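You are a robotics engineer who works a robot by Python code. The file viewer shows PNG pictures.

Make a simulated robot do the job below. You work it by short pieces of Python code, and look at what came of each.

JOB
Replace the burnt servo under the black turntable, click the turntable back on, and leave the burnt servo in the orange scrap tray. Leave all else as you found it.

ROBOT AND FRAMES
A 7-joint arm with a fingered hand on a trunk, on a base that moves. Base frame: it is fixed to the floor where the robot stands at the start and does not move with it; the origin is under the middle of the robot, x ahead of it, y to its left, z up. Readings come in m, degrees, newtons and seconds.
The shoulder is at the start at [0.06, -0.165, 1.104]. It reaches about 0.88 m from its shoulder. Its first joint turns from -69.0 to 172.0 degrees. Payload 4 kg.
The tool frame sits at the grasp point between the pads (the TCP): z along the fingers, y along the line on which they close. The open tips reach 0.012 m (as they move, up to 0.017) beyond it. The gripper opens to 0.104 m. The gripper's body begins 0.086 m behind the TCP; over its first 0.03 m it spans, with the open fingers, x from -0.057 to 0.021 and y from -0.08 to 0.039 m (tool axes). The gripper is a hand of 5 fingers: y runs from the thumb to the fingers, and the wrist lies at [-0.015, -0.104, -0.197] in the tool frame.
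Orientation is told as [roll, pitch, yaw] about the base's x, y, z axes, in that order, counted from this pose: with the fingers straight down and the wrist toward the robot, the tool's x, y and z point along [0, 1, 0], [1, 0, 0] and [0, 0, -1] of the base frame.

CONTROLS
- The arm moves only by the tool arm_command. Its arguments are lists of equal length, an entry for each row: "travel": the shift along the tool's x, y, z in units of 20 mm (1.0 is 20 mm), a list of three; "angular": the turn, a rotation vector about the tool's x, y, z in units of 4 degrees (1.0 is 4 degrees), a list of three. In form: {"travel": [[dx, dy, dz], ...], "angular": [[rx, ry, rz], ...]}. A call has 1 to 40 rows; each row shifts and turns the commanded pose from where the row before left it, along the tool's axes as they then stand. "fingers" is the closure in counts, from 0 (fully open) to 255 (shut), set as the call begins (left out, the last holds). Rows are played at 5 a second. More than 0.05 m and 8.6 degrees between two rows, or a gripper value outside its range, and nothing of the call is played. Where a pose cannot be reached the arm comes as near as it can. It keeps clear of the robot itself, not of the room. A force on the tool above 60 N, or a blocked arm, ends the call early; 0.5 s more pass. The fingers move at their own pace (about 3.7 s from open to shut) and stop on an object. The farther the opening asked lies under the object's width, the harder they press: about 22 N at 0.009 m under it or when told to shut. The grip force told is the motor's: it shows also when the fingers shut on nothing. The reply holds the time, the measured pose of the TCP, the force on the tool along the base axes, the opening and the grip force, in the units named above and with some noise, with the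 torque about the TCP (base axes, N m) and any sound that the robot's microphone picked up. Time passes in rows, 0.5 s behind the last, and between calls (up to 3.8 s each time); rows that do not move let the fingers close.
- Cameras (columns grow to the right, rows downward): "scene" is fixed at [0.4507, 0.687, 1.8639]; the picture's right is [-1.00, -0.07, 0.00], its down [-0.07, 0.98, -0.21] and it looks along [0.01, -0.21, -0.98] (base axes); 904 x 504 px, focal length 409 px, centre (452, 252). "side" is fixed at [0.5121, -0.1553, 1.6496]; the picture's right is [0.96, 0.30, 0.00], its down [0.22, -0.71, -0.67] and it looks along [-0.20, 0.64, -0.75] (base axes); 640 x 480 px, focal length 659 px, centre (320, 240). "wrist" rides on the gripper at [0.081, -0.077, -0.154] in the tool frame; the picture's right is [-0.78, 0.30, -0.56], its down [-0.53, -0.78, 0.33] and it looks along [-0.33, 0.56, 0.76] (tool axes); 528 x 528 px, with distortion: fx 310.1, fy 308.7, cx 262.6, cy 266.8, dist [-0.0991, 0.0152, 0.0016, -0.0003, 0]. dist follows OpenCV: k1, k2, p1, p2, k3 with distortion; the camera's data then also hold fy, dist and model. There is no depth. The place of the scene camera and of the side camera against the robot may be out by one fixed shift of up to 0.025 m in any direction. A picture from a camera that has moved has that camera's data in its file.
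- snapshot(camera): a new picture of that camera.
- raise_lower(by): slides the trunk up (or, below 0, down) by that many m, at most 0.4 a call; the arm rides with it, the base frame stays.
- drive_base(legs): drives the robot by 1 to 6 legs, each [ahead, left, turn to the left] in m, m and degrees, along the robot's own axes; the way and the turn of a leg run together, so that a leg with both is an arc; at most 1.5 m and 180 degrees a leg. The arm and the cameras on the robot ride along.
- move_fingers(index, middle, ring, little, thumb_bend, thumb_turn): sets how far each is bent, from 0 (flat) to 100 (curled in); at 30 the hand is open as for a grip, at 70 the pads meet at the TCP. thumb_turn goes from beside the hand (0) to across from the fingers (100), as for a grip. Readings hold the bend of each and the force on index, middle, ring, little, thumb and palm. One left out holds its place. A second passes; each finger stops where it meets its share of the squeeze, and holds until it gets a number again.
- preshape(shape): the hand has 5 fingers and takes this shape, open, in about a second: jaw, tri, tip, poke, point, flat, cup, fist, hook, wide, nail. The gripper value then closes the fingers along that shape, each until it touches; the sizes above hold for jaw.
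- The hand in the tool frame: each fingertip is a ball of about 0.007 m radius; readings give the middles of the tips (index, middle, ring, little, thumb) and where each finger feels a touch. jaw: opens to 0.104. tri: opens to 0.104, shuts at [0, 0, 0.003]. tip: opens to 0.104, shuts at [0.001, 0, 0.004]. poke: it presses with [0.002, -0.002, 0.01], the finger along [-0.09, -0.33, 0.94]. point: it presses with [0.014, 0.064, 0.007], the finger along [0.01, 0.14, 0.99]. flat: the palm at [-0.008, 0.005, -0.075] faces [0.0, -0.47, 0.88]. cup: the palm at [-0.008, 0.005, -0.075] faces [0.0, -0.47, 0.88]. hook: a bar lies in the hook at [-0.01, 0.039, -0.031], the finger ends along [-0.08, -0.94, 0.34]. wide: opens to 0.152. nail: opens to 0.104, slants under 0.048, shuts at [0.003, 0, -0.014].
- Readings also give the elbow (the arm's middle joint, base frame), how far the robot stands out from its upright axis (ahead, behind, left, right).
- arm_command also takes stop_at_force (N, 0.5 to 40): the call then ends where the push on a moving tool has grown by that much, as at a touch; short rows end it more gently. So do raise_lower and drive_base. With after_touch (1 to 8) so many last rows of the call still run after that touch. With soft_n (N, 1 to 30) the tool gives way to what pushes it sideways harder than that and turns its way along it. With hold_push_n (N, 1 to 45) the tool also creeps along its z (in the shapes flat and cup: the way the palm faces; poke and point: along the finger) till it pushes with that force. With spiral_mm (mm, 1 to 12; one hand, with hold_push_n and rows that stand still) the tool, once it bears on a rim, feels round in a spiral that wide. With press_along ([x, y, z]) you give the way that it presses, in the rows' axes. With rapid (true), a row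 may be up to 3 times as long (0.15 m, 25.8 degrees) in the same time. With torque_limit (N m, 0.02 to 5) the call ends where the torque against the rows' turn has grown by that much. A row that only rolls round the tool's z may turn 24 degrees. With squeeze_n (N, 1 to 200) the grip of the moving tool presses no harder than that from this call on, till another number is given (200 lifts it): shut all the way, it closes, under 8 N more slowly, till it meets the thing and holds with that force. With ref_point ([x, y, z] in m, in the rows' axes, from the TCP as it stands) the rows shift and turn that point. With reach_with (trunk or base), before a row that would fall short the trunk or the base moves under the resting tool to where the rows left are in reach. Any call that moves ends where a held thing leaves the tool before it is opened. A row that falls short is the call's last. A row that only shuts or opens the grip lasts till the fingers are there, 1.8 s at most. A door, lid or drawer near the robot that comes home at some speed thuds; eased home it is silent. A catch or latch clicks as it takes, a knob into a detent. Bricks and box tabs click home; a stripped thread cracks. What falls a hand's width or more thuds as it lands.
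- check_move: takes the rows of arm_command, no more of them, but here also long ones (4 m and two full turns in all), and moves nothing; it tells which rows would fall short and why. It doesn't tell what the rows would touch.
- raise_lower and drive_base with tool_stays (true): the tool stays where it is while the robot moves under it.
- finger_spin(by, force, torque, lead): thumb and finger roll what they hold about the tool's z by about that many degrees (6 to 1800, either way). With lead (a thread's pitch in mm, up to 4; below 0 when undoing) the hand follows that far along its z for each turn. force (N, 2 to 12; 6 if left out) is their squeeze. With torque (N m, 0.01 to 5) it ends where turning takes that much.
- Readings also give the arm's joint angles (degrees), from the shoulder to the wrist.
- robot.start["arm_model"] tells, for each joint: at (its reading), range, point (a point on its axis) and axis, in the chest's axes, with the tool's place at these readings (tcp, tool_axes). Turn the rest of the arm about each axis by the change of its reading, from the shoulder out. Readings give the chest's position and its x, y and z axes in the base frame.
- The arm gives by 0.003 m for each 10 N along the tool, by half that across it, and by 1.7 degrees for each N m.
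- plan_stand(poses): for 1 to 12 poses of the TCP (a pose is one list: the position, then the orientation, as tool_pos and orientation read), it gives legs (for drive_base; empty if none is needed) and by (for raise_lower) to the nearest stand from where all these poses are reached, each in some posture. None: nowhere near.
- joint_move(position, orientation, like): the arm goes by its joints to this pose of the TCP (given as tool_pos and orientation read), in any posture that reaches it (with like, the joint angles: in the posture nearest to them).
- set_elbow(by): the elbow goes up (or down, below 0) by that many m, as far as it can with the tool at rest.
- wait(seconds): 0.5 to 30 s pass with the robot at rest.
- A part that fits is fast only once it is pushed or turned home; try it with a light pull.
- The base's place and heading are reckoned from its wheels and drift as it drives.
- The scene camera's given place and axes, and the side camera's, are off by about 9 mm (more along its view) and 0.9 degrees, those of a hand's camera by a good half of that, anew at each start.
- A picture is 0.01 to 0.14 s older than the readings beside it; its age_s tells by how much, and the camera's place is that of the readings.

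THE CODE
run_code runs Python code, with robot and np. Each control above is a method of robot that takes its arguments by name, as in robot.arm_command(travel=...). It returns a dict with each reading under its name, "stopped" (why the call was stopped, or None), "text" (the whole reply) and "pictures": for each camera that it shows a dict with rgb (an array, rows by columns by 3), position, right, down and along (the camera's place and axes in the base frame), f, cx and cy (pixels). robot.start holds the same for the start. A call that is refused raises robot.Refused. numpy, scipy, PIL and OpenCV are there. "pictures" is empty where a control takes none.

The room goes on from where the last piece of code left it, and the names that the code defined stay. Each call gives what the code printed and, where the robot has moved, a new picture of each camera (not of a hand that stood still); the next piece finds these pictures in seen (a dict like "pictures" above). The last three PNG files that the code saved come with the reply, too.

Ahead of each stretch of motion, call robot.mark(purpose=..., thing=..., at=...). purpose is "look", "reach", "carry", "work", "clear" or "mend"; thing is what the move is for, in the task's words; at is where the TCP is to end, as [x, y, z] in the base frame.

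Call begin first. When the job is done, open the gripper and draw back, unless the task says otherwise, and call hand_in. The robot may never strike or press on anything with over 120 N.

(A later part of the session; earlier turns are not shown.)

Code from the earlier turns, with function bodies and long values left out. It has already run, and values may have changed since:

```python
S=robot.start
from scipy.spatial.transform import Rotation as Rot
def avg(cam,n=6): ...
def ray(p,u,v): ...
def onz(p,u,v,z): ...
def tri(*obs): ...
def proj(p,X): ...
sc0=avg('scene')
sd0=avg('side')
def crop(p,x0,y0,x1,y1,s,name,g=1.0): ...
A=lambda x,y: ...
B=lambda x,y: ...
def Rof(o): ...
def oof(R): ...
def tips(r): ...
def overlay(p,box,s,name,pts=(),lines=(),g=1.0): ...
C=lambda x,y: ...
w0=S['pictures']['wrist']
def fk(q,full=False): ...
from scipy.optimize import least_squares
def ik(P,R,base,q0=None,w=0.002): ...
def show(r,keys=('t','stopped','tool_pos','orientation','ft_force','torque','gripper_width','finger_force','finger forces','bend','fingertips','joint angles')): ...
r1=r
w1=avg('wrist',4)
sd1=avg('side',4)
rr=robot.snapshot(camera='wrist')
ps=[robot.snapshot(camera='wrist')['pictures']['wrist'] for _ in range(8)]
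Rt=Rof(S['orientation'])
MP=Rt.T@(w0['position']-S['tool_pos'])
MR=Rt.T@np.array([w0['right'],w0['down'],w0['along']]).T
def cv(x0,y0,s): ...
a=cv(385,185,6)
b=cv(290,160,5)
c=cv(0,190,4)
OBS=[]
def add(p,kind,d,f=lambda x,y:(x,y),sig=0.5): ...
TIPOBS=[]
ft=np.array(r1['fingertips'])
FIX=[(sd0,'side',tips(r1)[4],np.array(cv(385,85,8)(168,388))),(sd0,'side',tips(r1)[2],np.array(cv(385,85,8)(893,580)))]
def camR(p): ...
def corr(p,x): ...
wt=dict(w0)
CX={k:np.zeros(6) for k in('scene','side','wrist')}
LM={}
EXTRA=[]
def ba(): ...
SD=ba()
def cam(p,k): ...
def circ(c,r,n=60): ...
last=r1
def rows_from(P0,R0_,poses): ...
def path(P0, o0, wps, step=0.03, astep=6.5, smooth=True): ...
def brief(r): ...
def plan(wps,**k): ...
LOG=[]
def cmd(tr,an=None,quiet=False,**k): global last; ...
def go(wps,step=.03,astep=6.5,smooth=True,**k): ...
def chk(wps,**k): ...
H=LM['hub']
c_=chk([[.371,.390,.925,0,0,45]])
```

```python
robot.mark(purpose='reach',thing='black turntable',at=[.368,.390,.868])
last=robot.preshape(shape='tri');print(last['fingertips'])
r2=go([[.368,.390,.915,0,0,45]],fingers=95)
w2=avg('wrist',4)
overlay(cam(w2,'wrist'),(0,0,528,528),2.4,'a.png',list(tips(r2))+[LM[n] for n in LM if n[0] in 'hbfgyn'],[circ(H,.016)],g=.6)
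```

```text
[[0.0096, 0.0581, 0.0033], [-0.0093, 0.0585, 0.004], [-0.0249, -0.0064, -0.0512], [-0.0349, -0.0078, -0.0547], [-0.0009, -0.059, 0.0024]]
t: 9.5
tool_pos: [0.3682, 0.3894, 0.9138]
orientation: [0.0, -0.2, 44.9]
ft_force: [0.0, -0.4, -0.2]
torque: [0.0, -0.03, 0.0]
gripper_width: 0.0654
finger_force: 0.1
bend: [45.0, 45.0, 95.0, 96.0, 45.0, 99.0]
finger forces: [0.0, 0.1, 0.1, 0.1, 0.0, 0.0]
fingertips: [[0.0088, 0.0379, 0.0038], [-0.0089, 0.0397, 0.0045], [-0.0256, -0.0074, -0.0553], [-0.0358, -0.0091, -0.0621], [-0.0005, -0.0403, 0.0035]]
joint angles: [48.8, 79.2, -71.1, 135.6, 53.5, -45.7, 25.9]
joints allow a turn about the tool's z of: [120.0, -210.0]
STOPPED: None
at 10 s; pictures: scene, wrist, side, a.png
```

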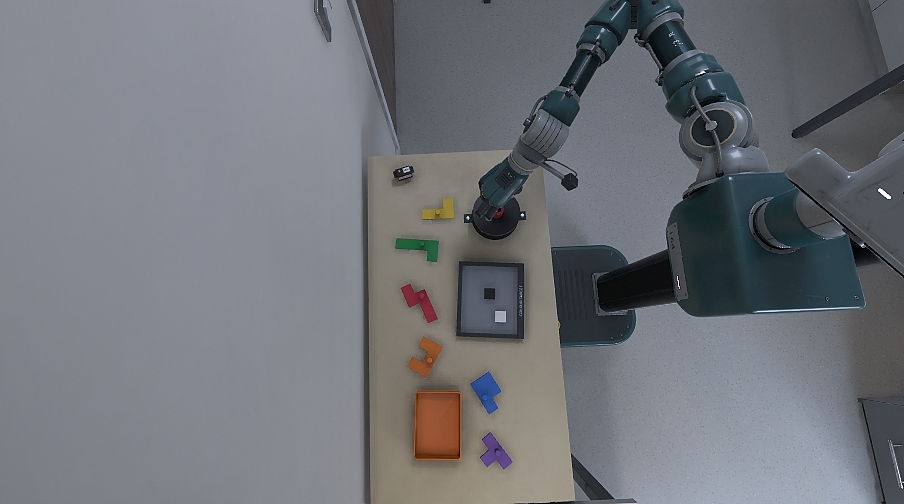

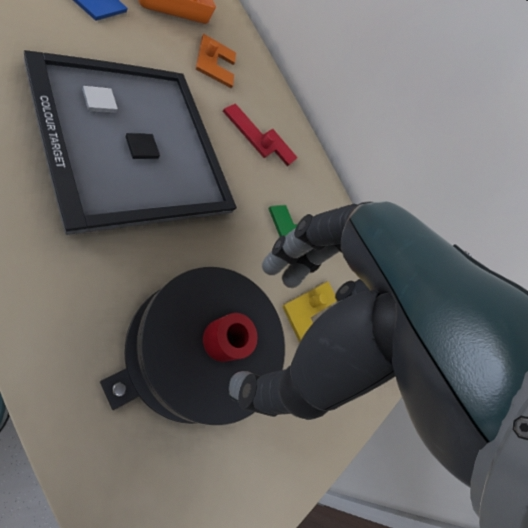

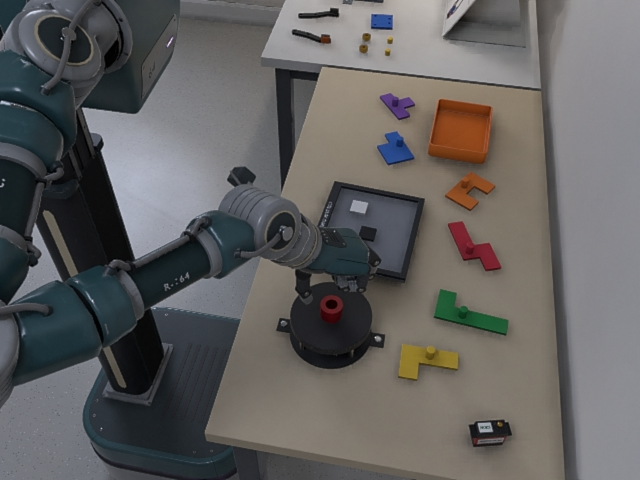

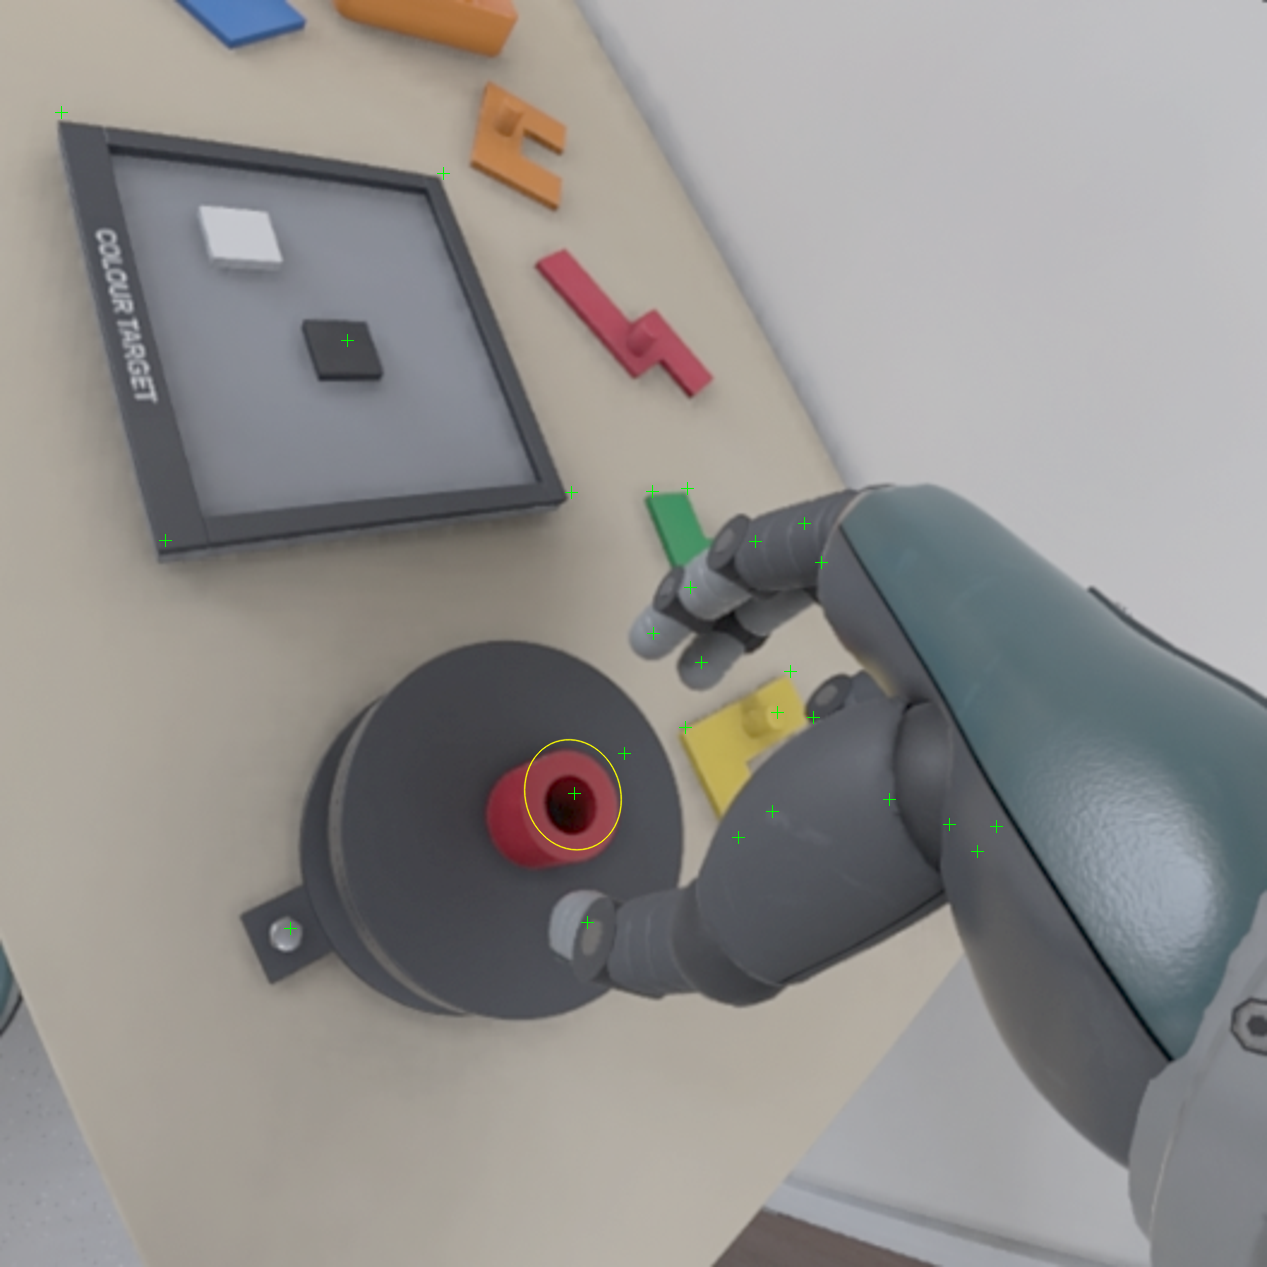

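```python
d=cv(0,0,2.4)
add(w2,'wrist',dict(hub=(571,805),boltL=(286,935),f1=(568,497),f2=(159,551),f3=(440,177),f4=(58,121),blk=(343,348),wht=(241,234),g4=(647,495),g5=(686,492),y5=(683,733),y2=(789,675),r1=(713,378),r2=(693,394),r3=(657,310),r4=(565,249),r5=(537,263),o1=(559,205),o2=(471,160),o3=(563,179),o4=(566,127),o5=(564,150)),d,sig=.6)
ft=np.array(r2['fingertips'])
TIPOBS+= [(ft[0],np.array(d(653,635))),(ft[1],np.array(d(701,666)))]
EXTRA.append(lambda D:(D['boltL'][2]-D['boltR'][2])/.0003)
EXTRA.append(lambda D:np.array([D[k][2]-D['f1'][2] for k in('f2','f3','f4')])/.0005)
SD=ba()
for n in('hub','boltL','boltR','g4','nspl','nlab'): print(n,LM[n],SD[n])
MP=np.array([.081,-.077,-.154])
def toolof(p):
    U,_,Vt=np.linalg.svd(camR(p)@MR.T);R=U@Vt
    return np.array(p['position'])-R@MP,R
for p,r in[(w0,S),(w1,r1),(w2,r2)]:
    P,R=toolof(p);print(P,oof(R),r['tool_pos'],r['orientation'])
print(r2['pictures'].keys(), seen['wrist']['position'],w2['position'])
crop(w2,90,250,300,440,6,'a.png',.5)
```

```text
rms 0.43535475868258744 {'scene': array([-0.0022,  0.0066,  0.0175, -0.0181, -0.0064, -0.0039]), 'side': array([ 0.0035,  0.0044,  0.0062, -0.0064,  0.0016, -0.0098]), 'wrist': array([-0.0021,  0.0024,  0.0017, -0.0059, -0.009 ,  0.    ])} sd wrist [0.0007 0.0007 0.001  0.0024 0.0035 0.0028]
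hub [0.3684 0.3855 0.8723] [0.0008 0.0007 0.0012]
boltL [0.2964 0.3766 0.8039] [0.001  0.0009 0.0015]
boltR [0.4394 0.394  0.8039] [0.001  0.0009 0.0015]
g4 [0.5114 0.5155 0.8035] [0.001  0.0009 0.0014]
nspl [0.6266 0.2904 0.8411] [0.0014 0.0014 0.0023]
nlab [0.6093 0.2835 0.8352] [0.0014 0.0014 0.0023]
[ 0.5178 -0.0241  0.9639] [ 0.   0.1 -0.1] [0.5172, -0.0243, 0.9631] [0.0, 0.1, -0.1]
[0.4792 0.5447 1.0828] [0.0777 0.166  6.2862] [0.4803, 0.5453, 1.0844] [0.1, 0.1, 6.4]
[0.3686 0.3881 0.9132] [-0.0748 -0.1116 44.8382] [0.3682, 0.3894, 0.9138] [0.0, -0.2, 44.9]
dict_keys([]) [0.2565 0.3912 1.0669] [0.2565 0.3912 1.0669]
at 10 s; pictures: a.png
```

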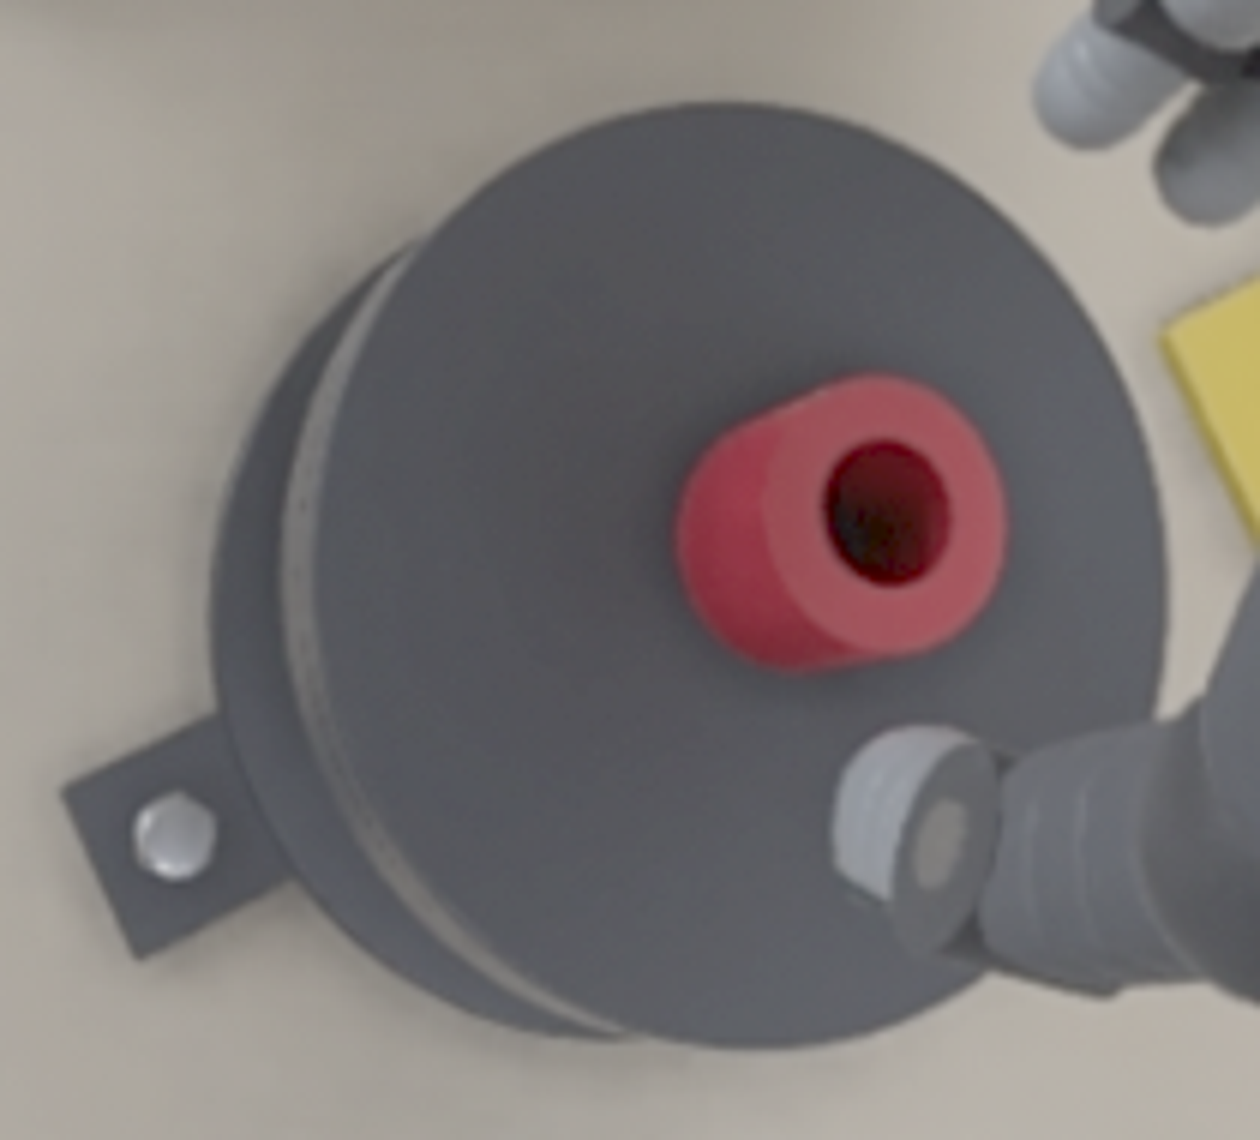

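```python
H=LM['hub'].copy()
def fuse(p):
    # average the reading with the wrist picture's own pose
    global last
    P,R=toolof(p);last=dict(last);last['tool_pos']=list((P+last['tool_pos'])/2);last['orientation']=list((oof(R)+last['orientation'])/2)
    return np.array(last['tool_pos']),np.array(last['orientation'])
fuse(w2)
go([[H[0],H[1],.8635,0,0,45]],step=.015,fingers=130,quiet=True);print(last['tool_pos'],last['ft_force'],last['stopped'])
r3=cmd([[0,0,0]]*3,fingers=255)
w3=avg('wrist',4);print(fuse(w3))
overlay(cam(w3,'wrist'),(90,210,370,480),4,'a.png',list(tips(r3)),[circ(H,.016),circ(H-[0,0,.024],.059)],g=.6)
```

```text
[0.3672, 0.3879, 0.8654] [-0.1, 0.4, 0.7] None
t: 13.6
tool_pos: [0.3674, 0.3876, 0.8653]
orientation: [0.1, -0.1, 45.4]
ft_force: [0.2, -0.4, -0.5]
mean force: [0.05, 0.24, 0.14]
torque: [0.01, -0.05, 0.02]
gripper_width: 0.0205
finger_force: 22.0
bend: [62.0, 61.0, 100.0, 100.0, 60.0, 100.0]
finger forces: [9.5, 11.2, 0.1, 0.0, 21.1, 0.0]
fingertips: [[0.0095, 0.0169, 0.0037], [-0.0086, 0.0182, 0.0042], [-0.025, -0.0069, -0.0635], [-0.035, -0.0073, -0.0688], [0.0, -0.0202, 0.0035]]
touch: [[0.0074, 0.0138, 0.0044], [-0.007, 0.0142, 0.0048], -, -, [-0.0007, -0.0168, 0.003]]
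joint angles: [43.3, 76.7, -73.8, 131.1, 45.9, -40.4, 26.9]
joints allow a turn about the tool's z of: [120.0, -210.0]
STOPPED: None
(array([0.3675, 0.3872, 0.8653]), array([ 0.0494, -0.0759, 45.3445]))
at 14 s; pictures: scene, wrist, side, a.png
```

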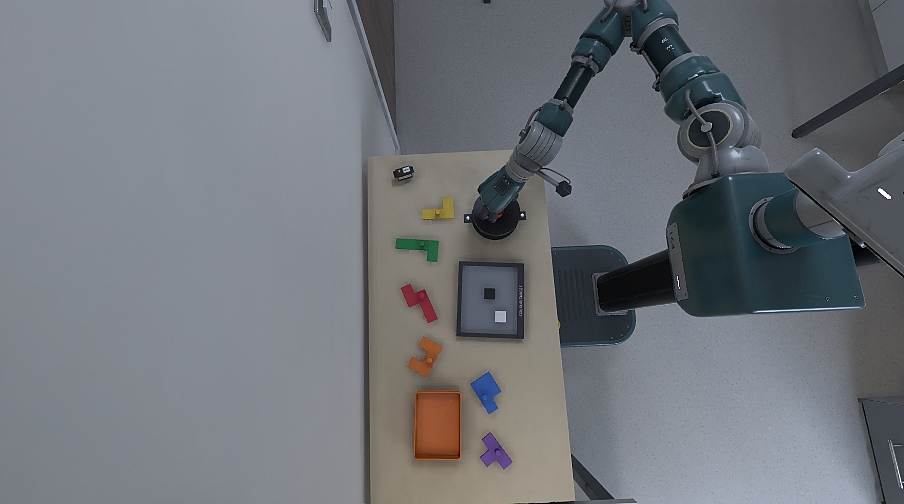

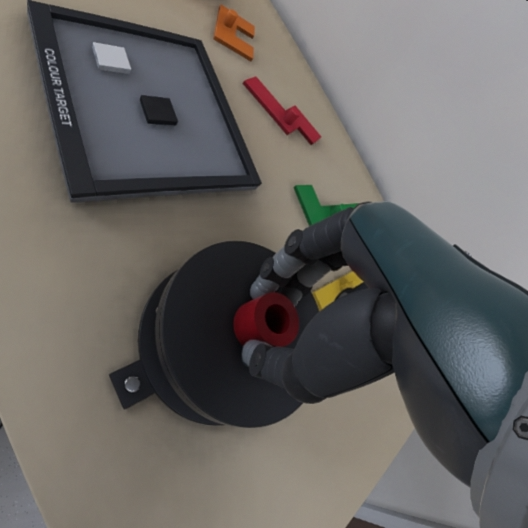

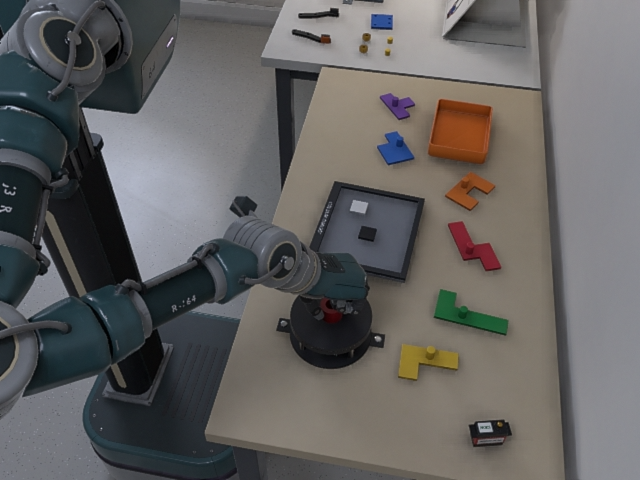

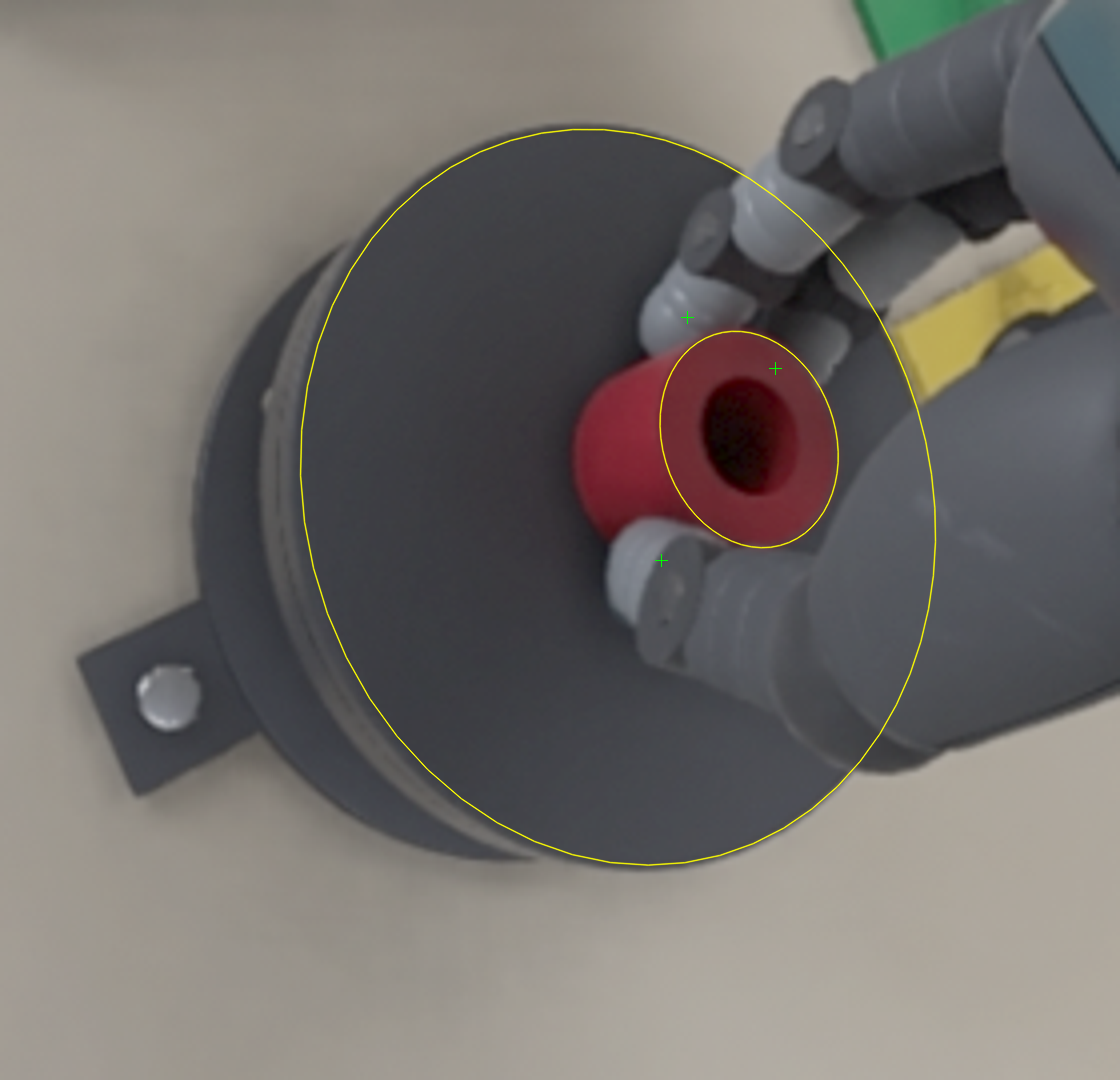

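```python
SEAT=(np.array(last['tool_pos']),np.array(last['orientation']))
robot.mark(purpose='work',thing='black turntable',at=[.3675,.3872,.890])
r4=cmd([[0,0,-.15]]*4+[[0,0,-.22]]*3,stop_at_force=30)
w4=avg('wrist',4);print(fuse(w4))
crop(w4,90,210,370,480,4,'a.png',.6)
sd4=avg('side',3);crop(sd4,270,240,400,380,7,'b.png',.6)
```

```text
t: 15.4
tool_pos: [0.3682, 0.3858, 0.8907]
orientation: [0.1, -0.1, 45.4]
ft_force: [-0.3, -0.1, -1.6]
torque: [-0.01, -0.04, 0.0]
gripper_width: 0.0203
finger_force: 21.6
bend: [62.0, 61.0, 100.0, 100.0, 60.0, 100.0]
finger forces: [9.5, 10.4, 0.1, 0.0, 21.0, 0.0]
fingertips: [[0.0095, 0.0169, 0.0037], [-0.0086, 0.0182, 0.0042], [-0.0251, -0.0048, -0.0649], [-0.0366, -0.0051, -0.07], [0.0, -0.0202, 0.0035]]
touch: [[0.0074, 0.0137, 0.0038], [-0.0085, 0.014, 0.0038], -, -, [0.0009, -0.0149, 0.0029]]
joint angles: [45.7, 78.6, -72.1, 133.3, 50.6, -42.6, 25.3]
joints allow a turn about the tool's z of: [120.0, -210.0]
heard: pop
STOPPED: None
(array([0.3688, 0.3853, 0.8913]), array([ 0.0164, -0.0695, 45.3245]))
at 15 s; pictures: scene, wrist, side, a.png, b.png
```

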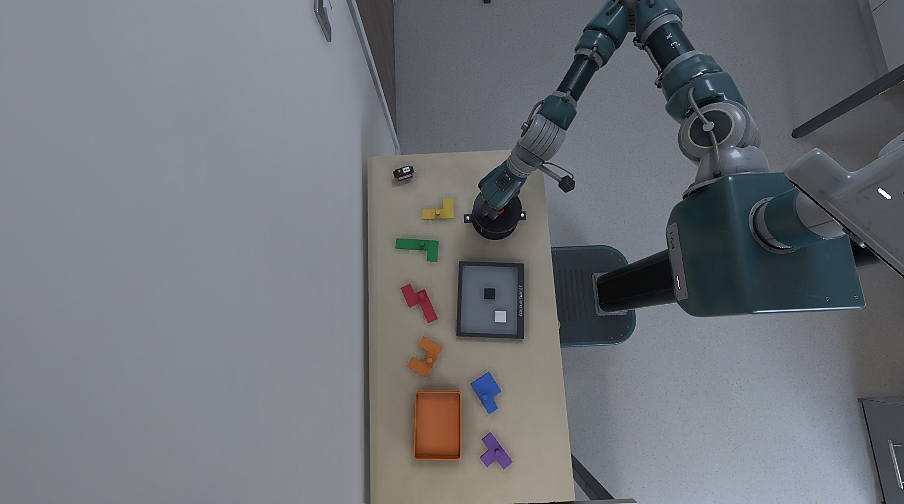

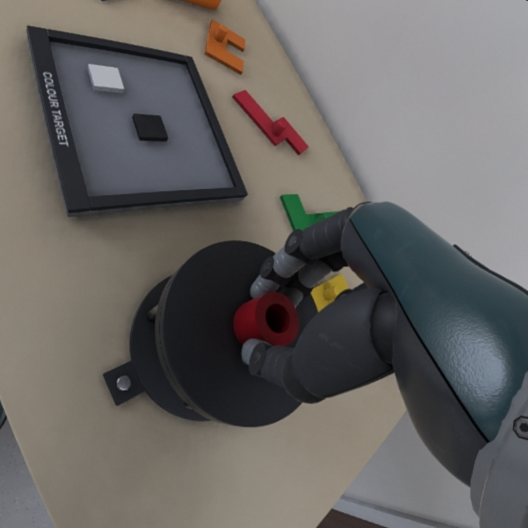

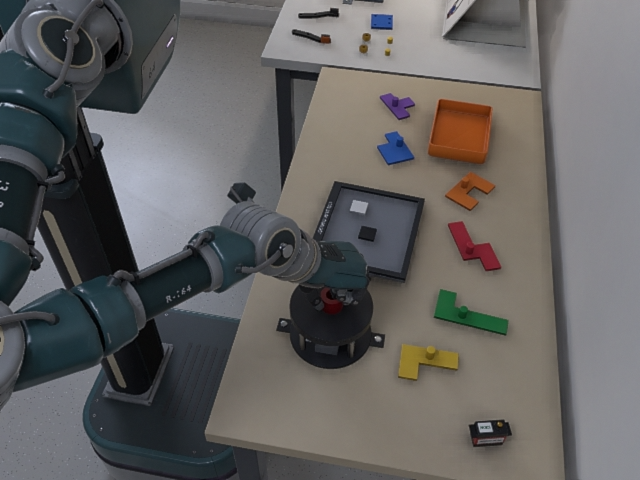

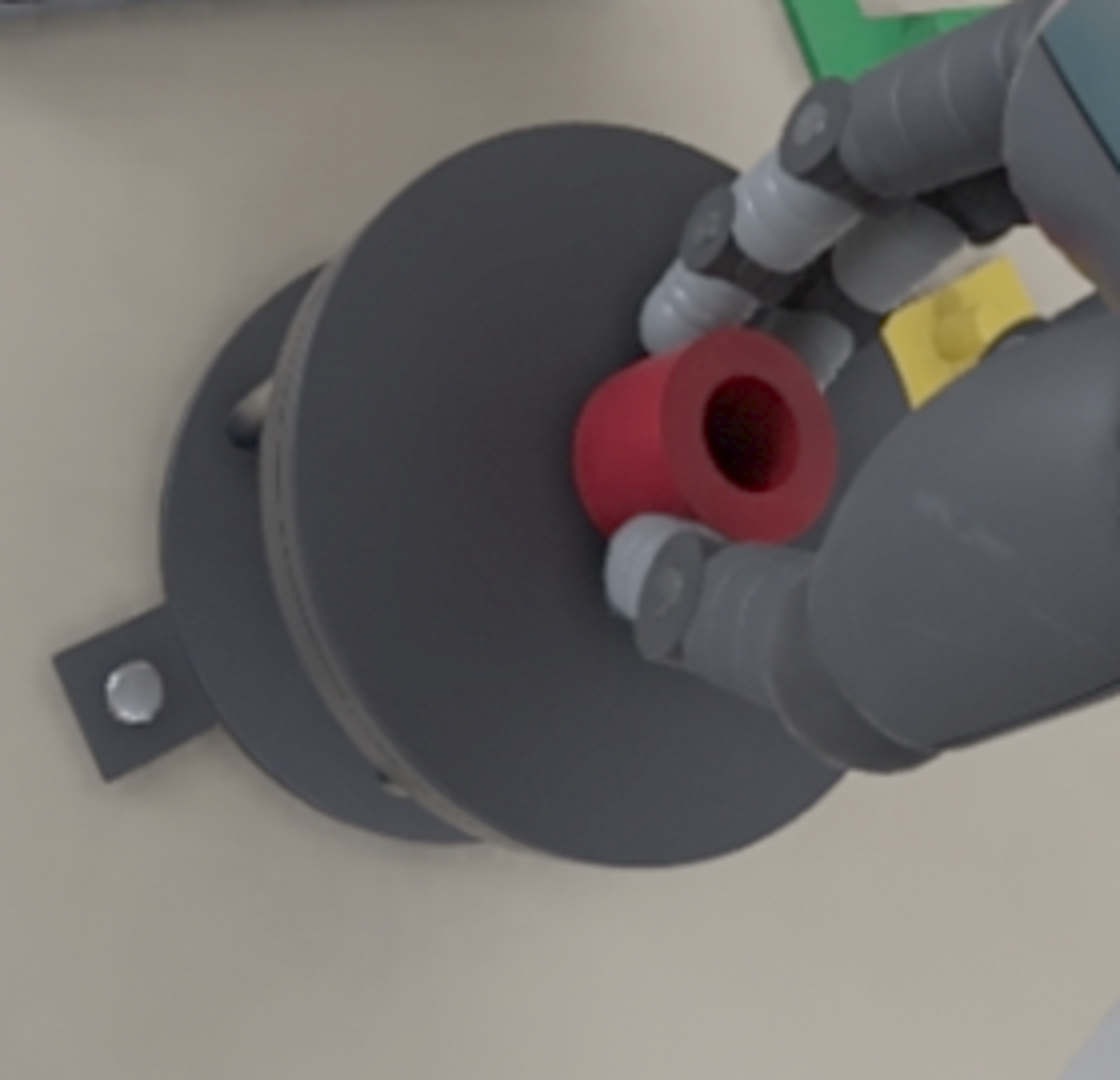

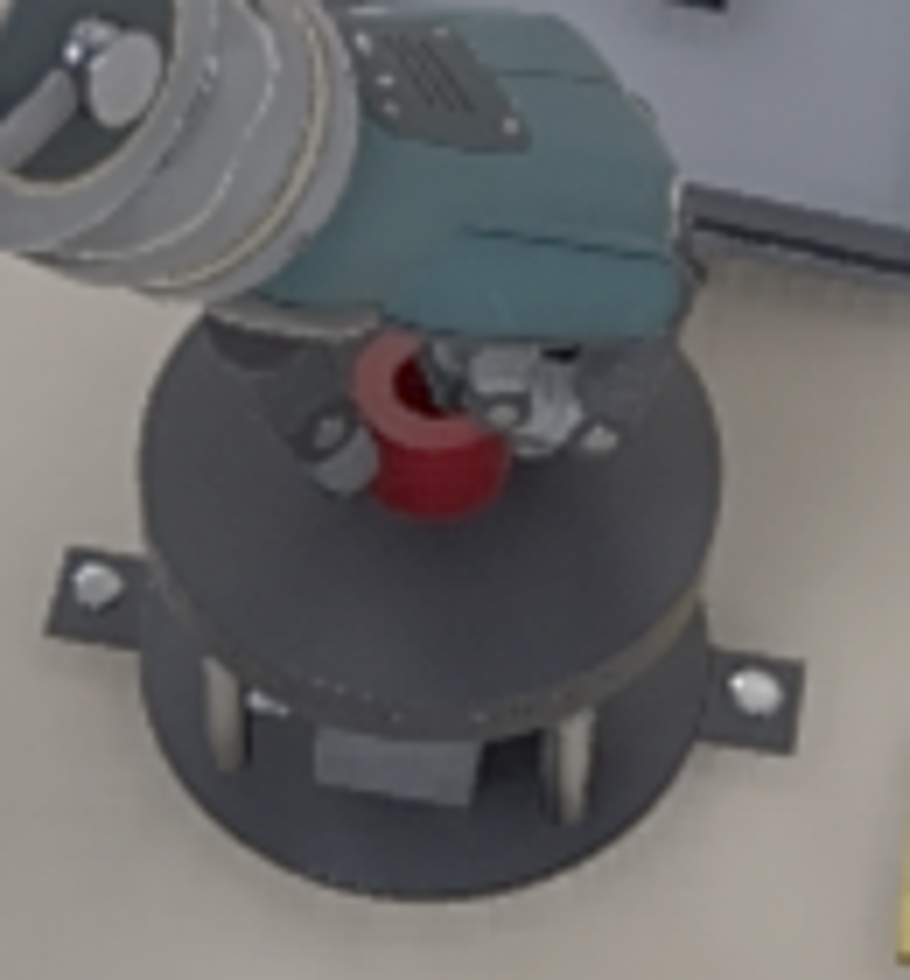

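```python
sdC=cam(sd0,'side');scC=cam(sc0,'scene')
print(onz(sdC,205.5,433,.8),onz(sdC,400,465,.8),onz(scC,541,148,.8),onz(scC,368,157,.8))
T=np.array([.428,.276,.80])
overlay(scC,(360,135,570,280),5,'a.png',[T],[circ(T,.06),circ([H[0],H[1],.8],.062)],g=.8)
print(np.linalg.norm(T[:2]-H[:2]),np.linalg.norm(T[:2]-LM['y3'][:2]))
```

```text
[0.2548 0.1784 0.8   ] [0.5156 0.2151 0.8   ] [0.2515 0.1821 0.8   ] [0.721  0.2416 0.8   ]
0.12471682990647064 0.08551325142783743
at 15 s; pictures: a.png
```

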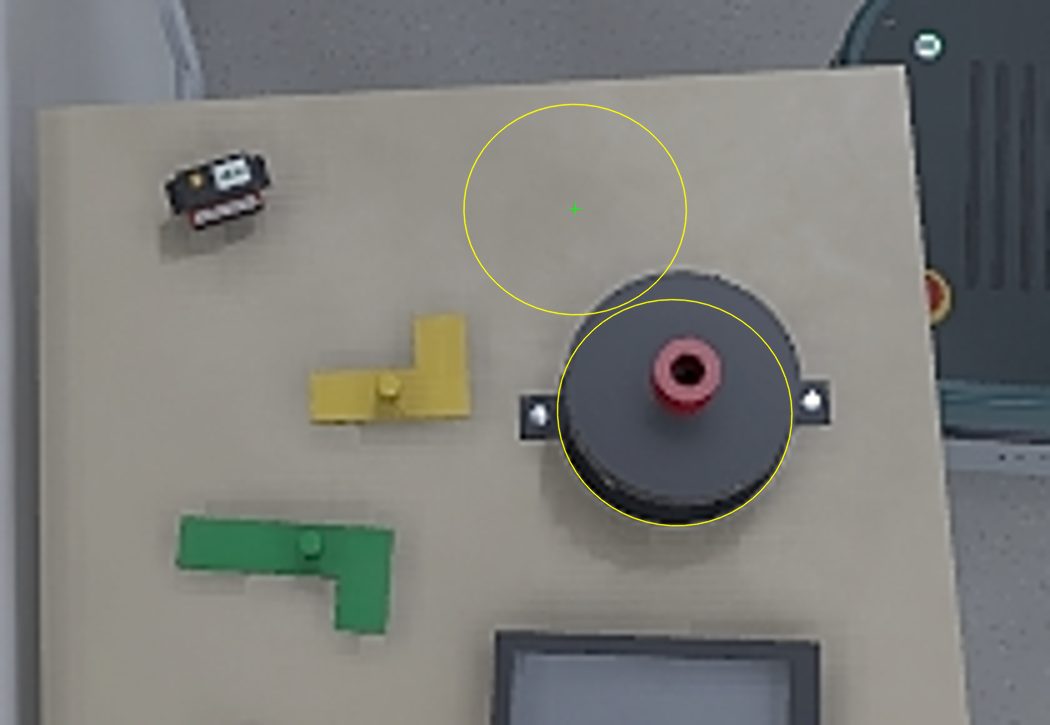

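```python
robot.mark(purpose='carry',thing='black turntable',at=[.447,.275,.832])
r5=go([[.3688,.3853,.905,0,0,45.3],[.447,.275,.905,0,0,45.3],[.447,.275,.850,0,0,45.3]],step=.022,quiet=True)
print(r5['tool_pos'],r5['ft_force'],r5['stopped'])
w5=avg('wrist',4);fuse(w5)
if r5['stopped'] is None and r5['ft_force'][2]<0.5:
    r6=cmd([[0,0,.15]]*10,stop_at_force=2.5)
w6=avg('wrist',5);print(fuse(w6))
crop(w6,0,60,360,450,3,'a.png',.6)
sd6=avg('side',4);sc6=avg('scene',4);crop(sc6,455,170,535,250,12,'b.png',.6)
```

```text
[0.4463, 0.2764, 0.8498] [0.2, 0.9, -0.1] None
t: 20.5
tool_pos: [0.444, 0.2751, 0.8306]
orientation: [-0.1, 0.2, 44.9]
ft_force: [0.2, 0.2, -0.3]
torque: [0.04, -0.03, 0.02]
gripper_width: 0.0204
finger_force: 21.7
bend: [62.0, 61.0, 100.0, 100.0, 62.0, 100.0]
finger forces: [11.4, 14.5, 0.1, 0.0, 21.5, 0.0]
fingertips: [[0.008, 0.016, 0.004], [-0.0082, 0.0187, 0.0037], [-0.025, -0.0047, -0.0663], [-0.0366, -0.0051, -0.07], [-0.0014, -0.0192, 0.003]]
touch: [[0.006, 0.0135, 0.0036], [-0.0058, 0.0152, 0.0041], -, -, [-0.0011, -0.0157, 0.0035]]
joint angles: [46.2, 79.4, -76.0, 107.6, 81.5, -28.6, -13.7]
joints allow a turn about the tool's z of: [0.0, -170.0]
stopped in row 9: the force on the tool changed by as much as was asked; the commanded pose now lies on the row's line, as far along as the tool got
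STOPPED: stopped in row 9: the force on the tool changed by as much as was asked; the commanded pose now lies on the row's line, as far along as the tool got
(array([0.4448, 0.2742, 0.8296]), array([-0.143 ,  0.254 , 44.9014]))
at 20 s; pictures: scene, wrist, side, a.png, b.png
```

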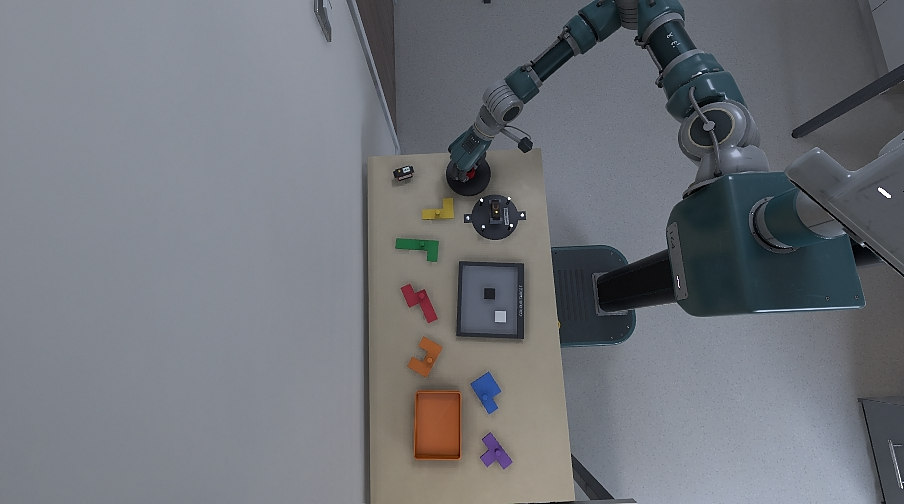

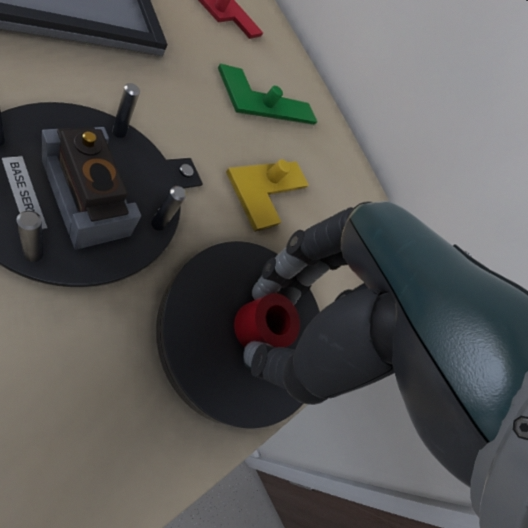

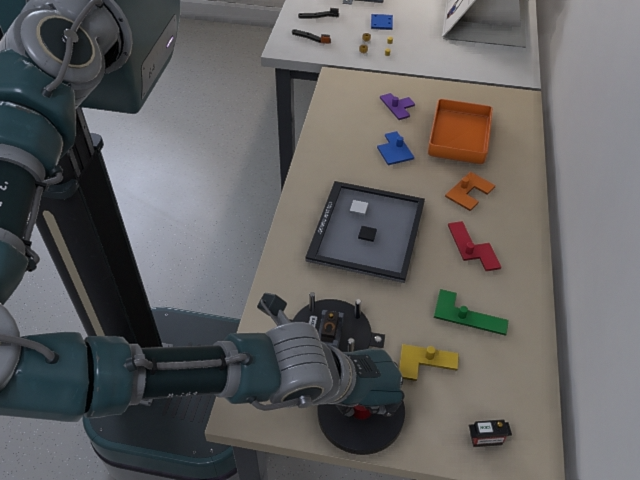

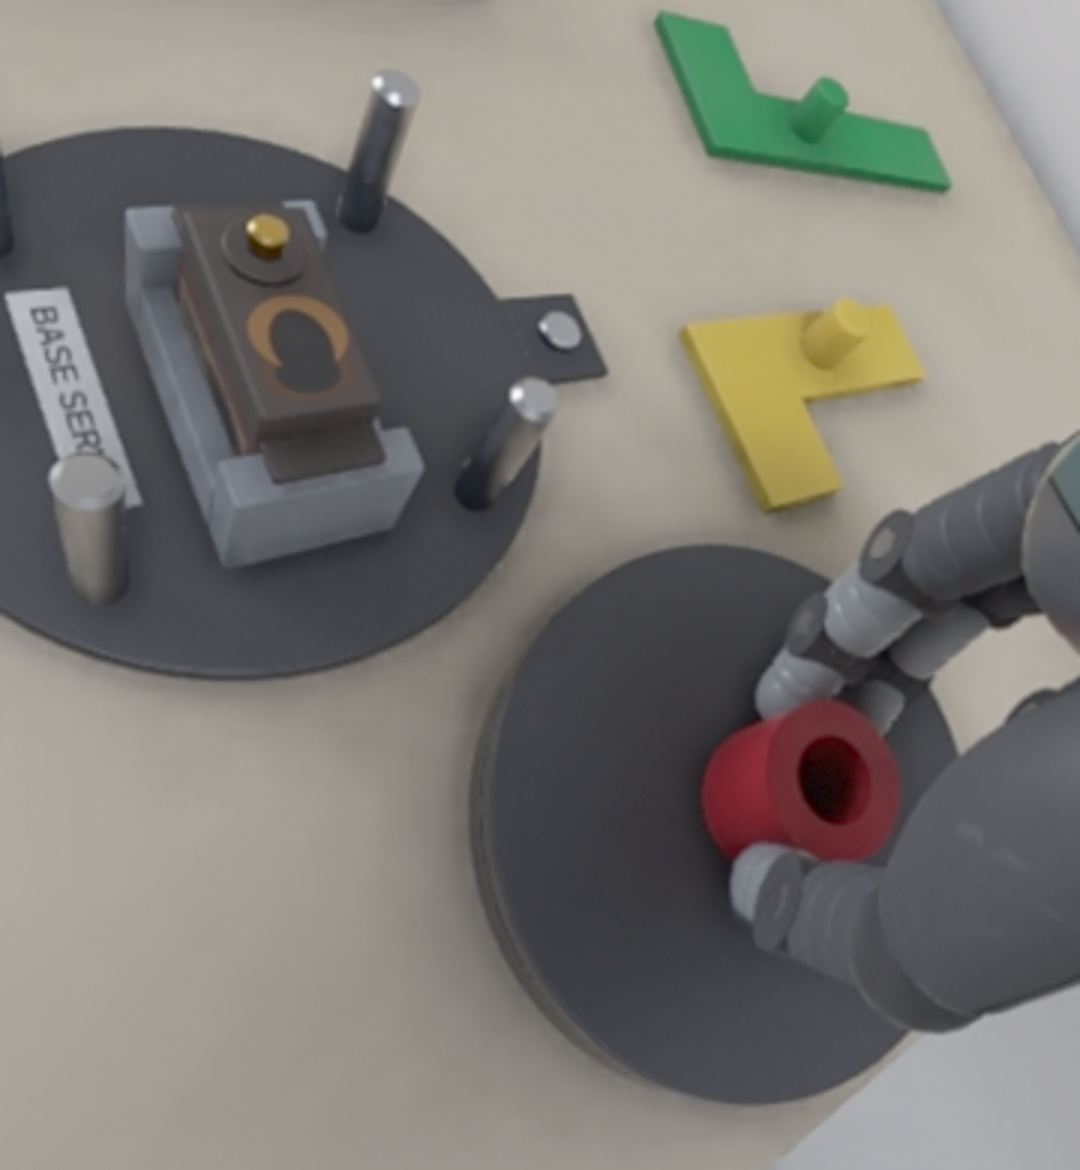

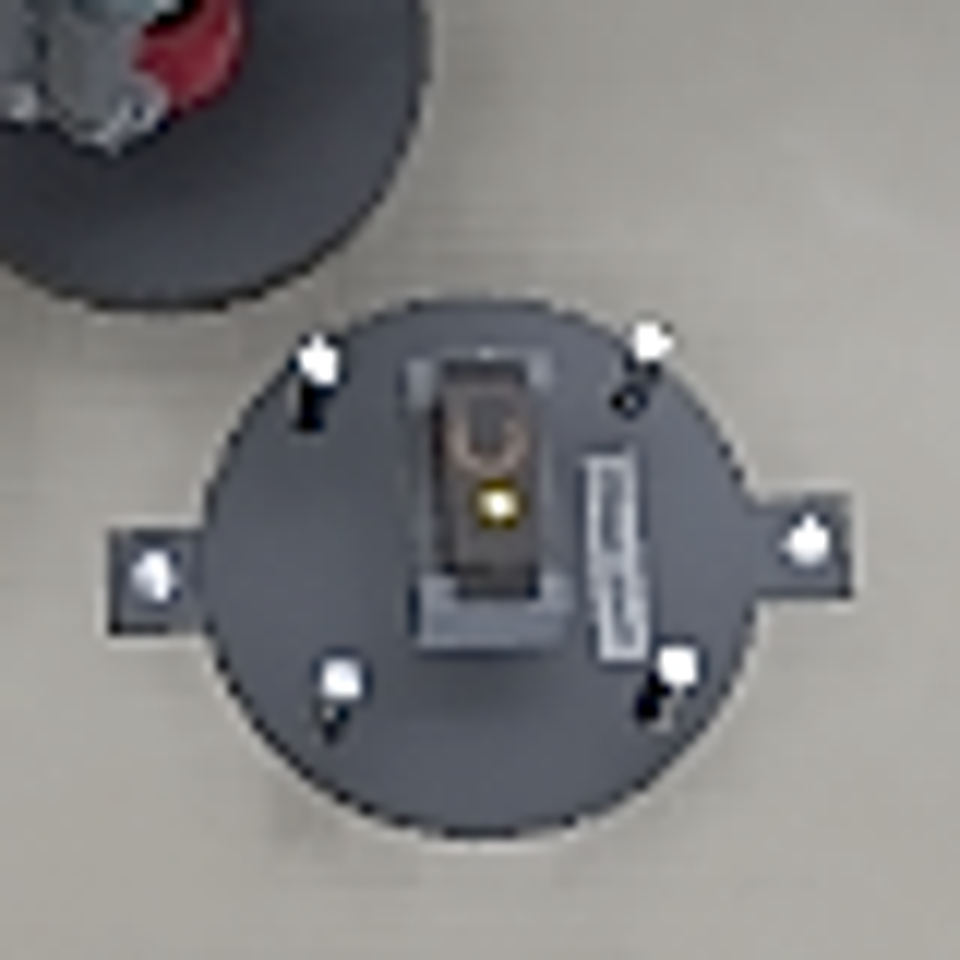

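```python
PARK=(np.array(last['tool_pos']),np.array(last['orientation']))
crop(w6,0,70,210,270,6,'a.png',.55)
crop(w5,0,90,210,290,6,'b.png',.55)
crop(sd6,295,285,395,355,11,'c.png',.6)
```

```text
at 20 s; pictures: a.png, b.png, c.png
```

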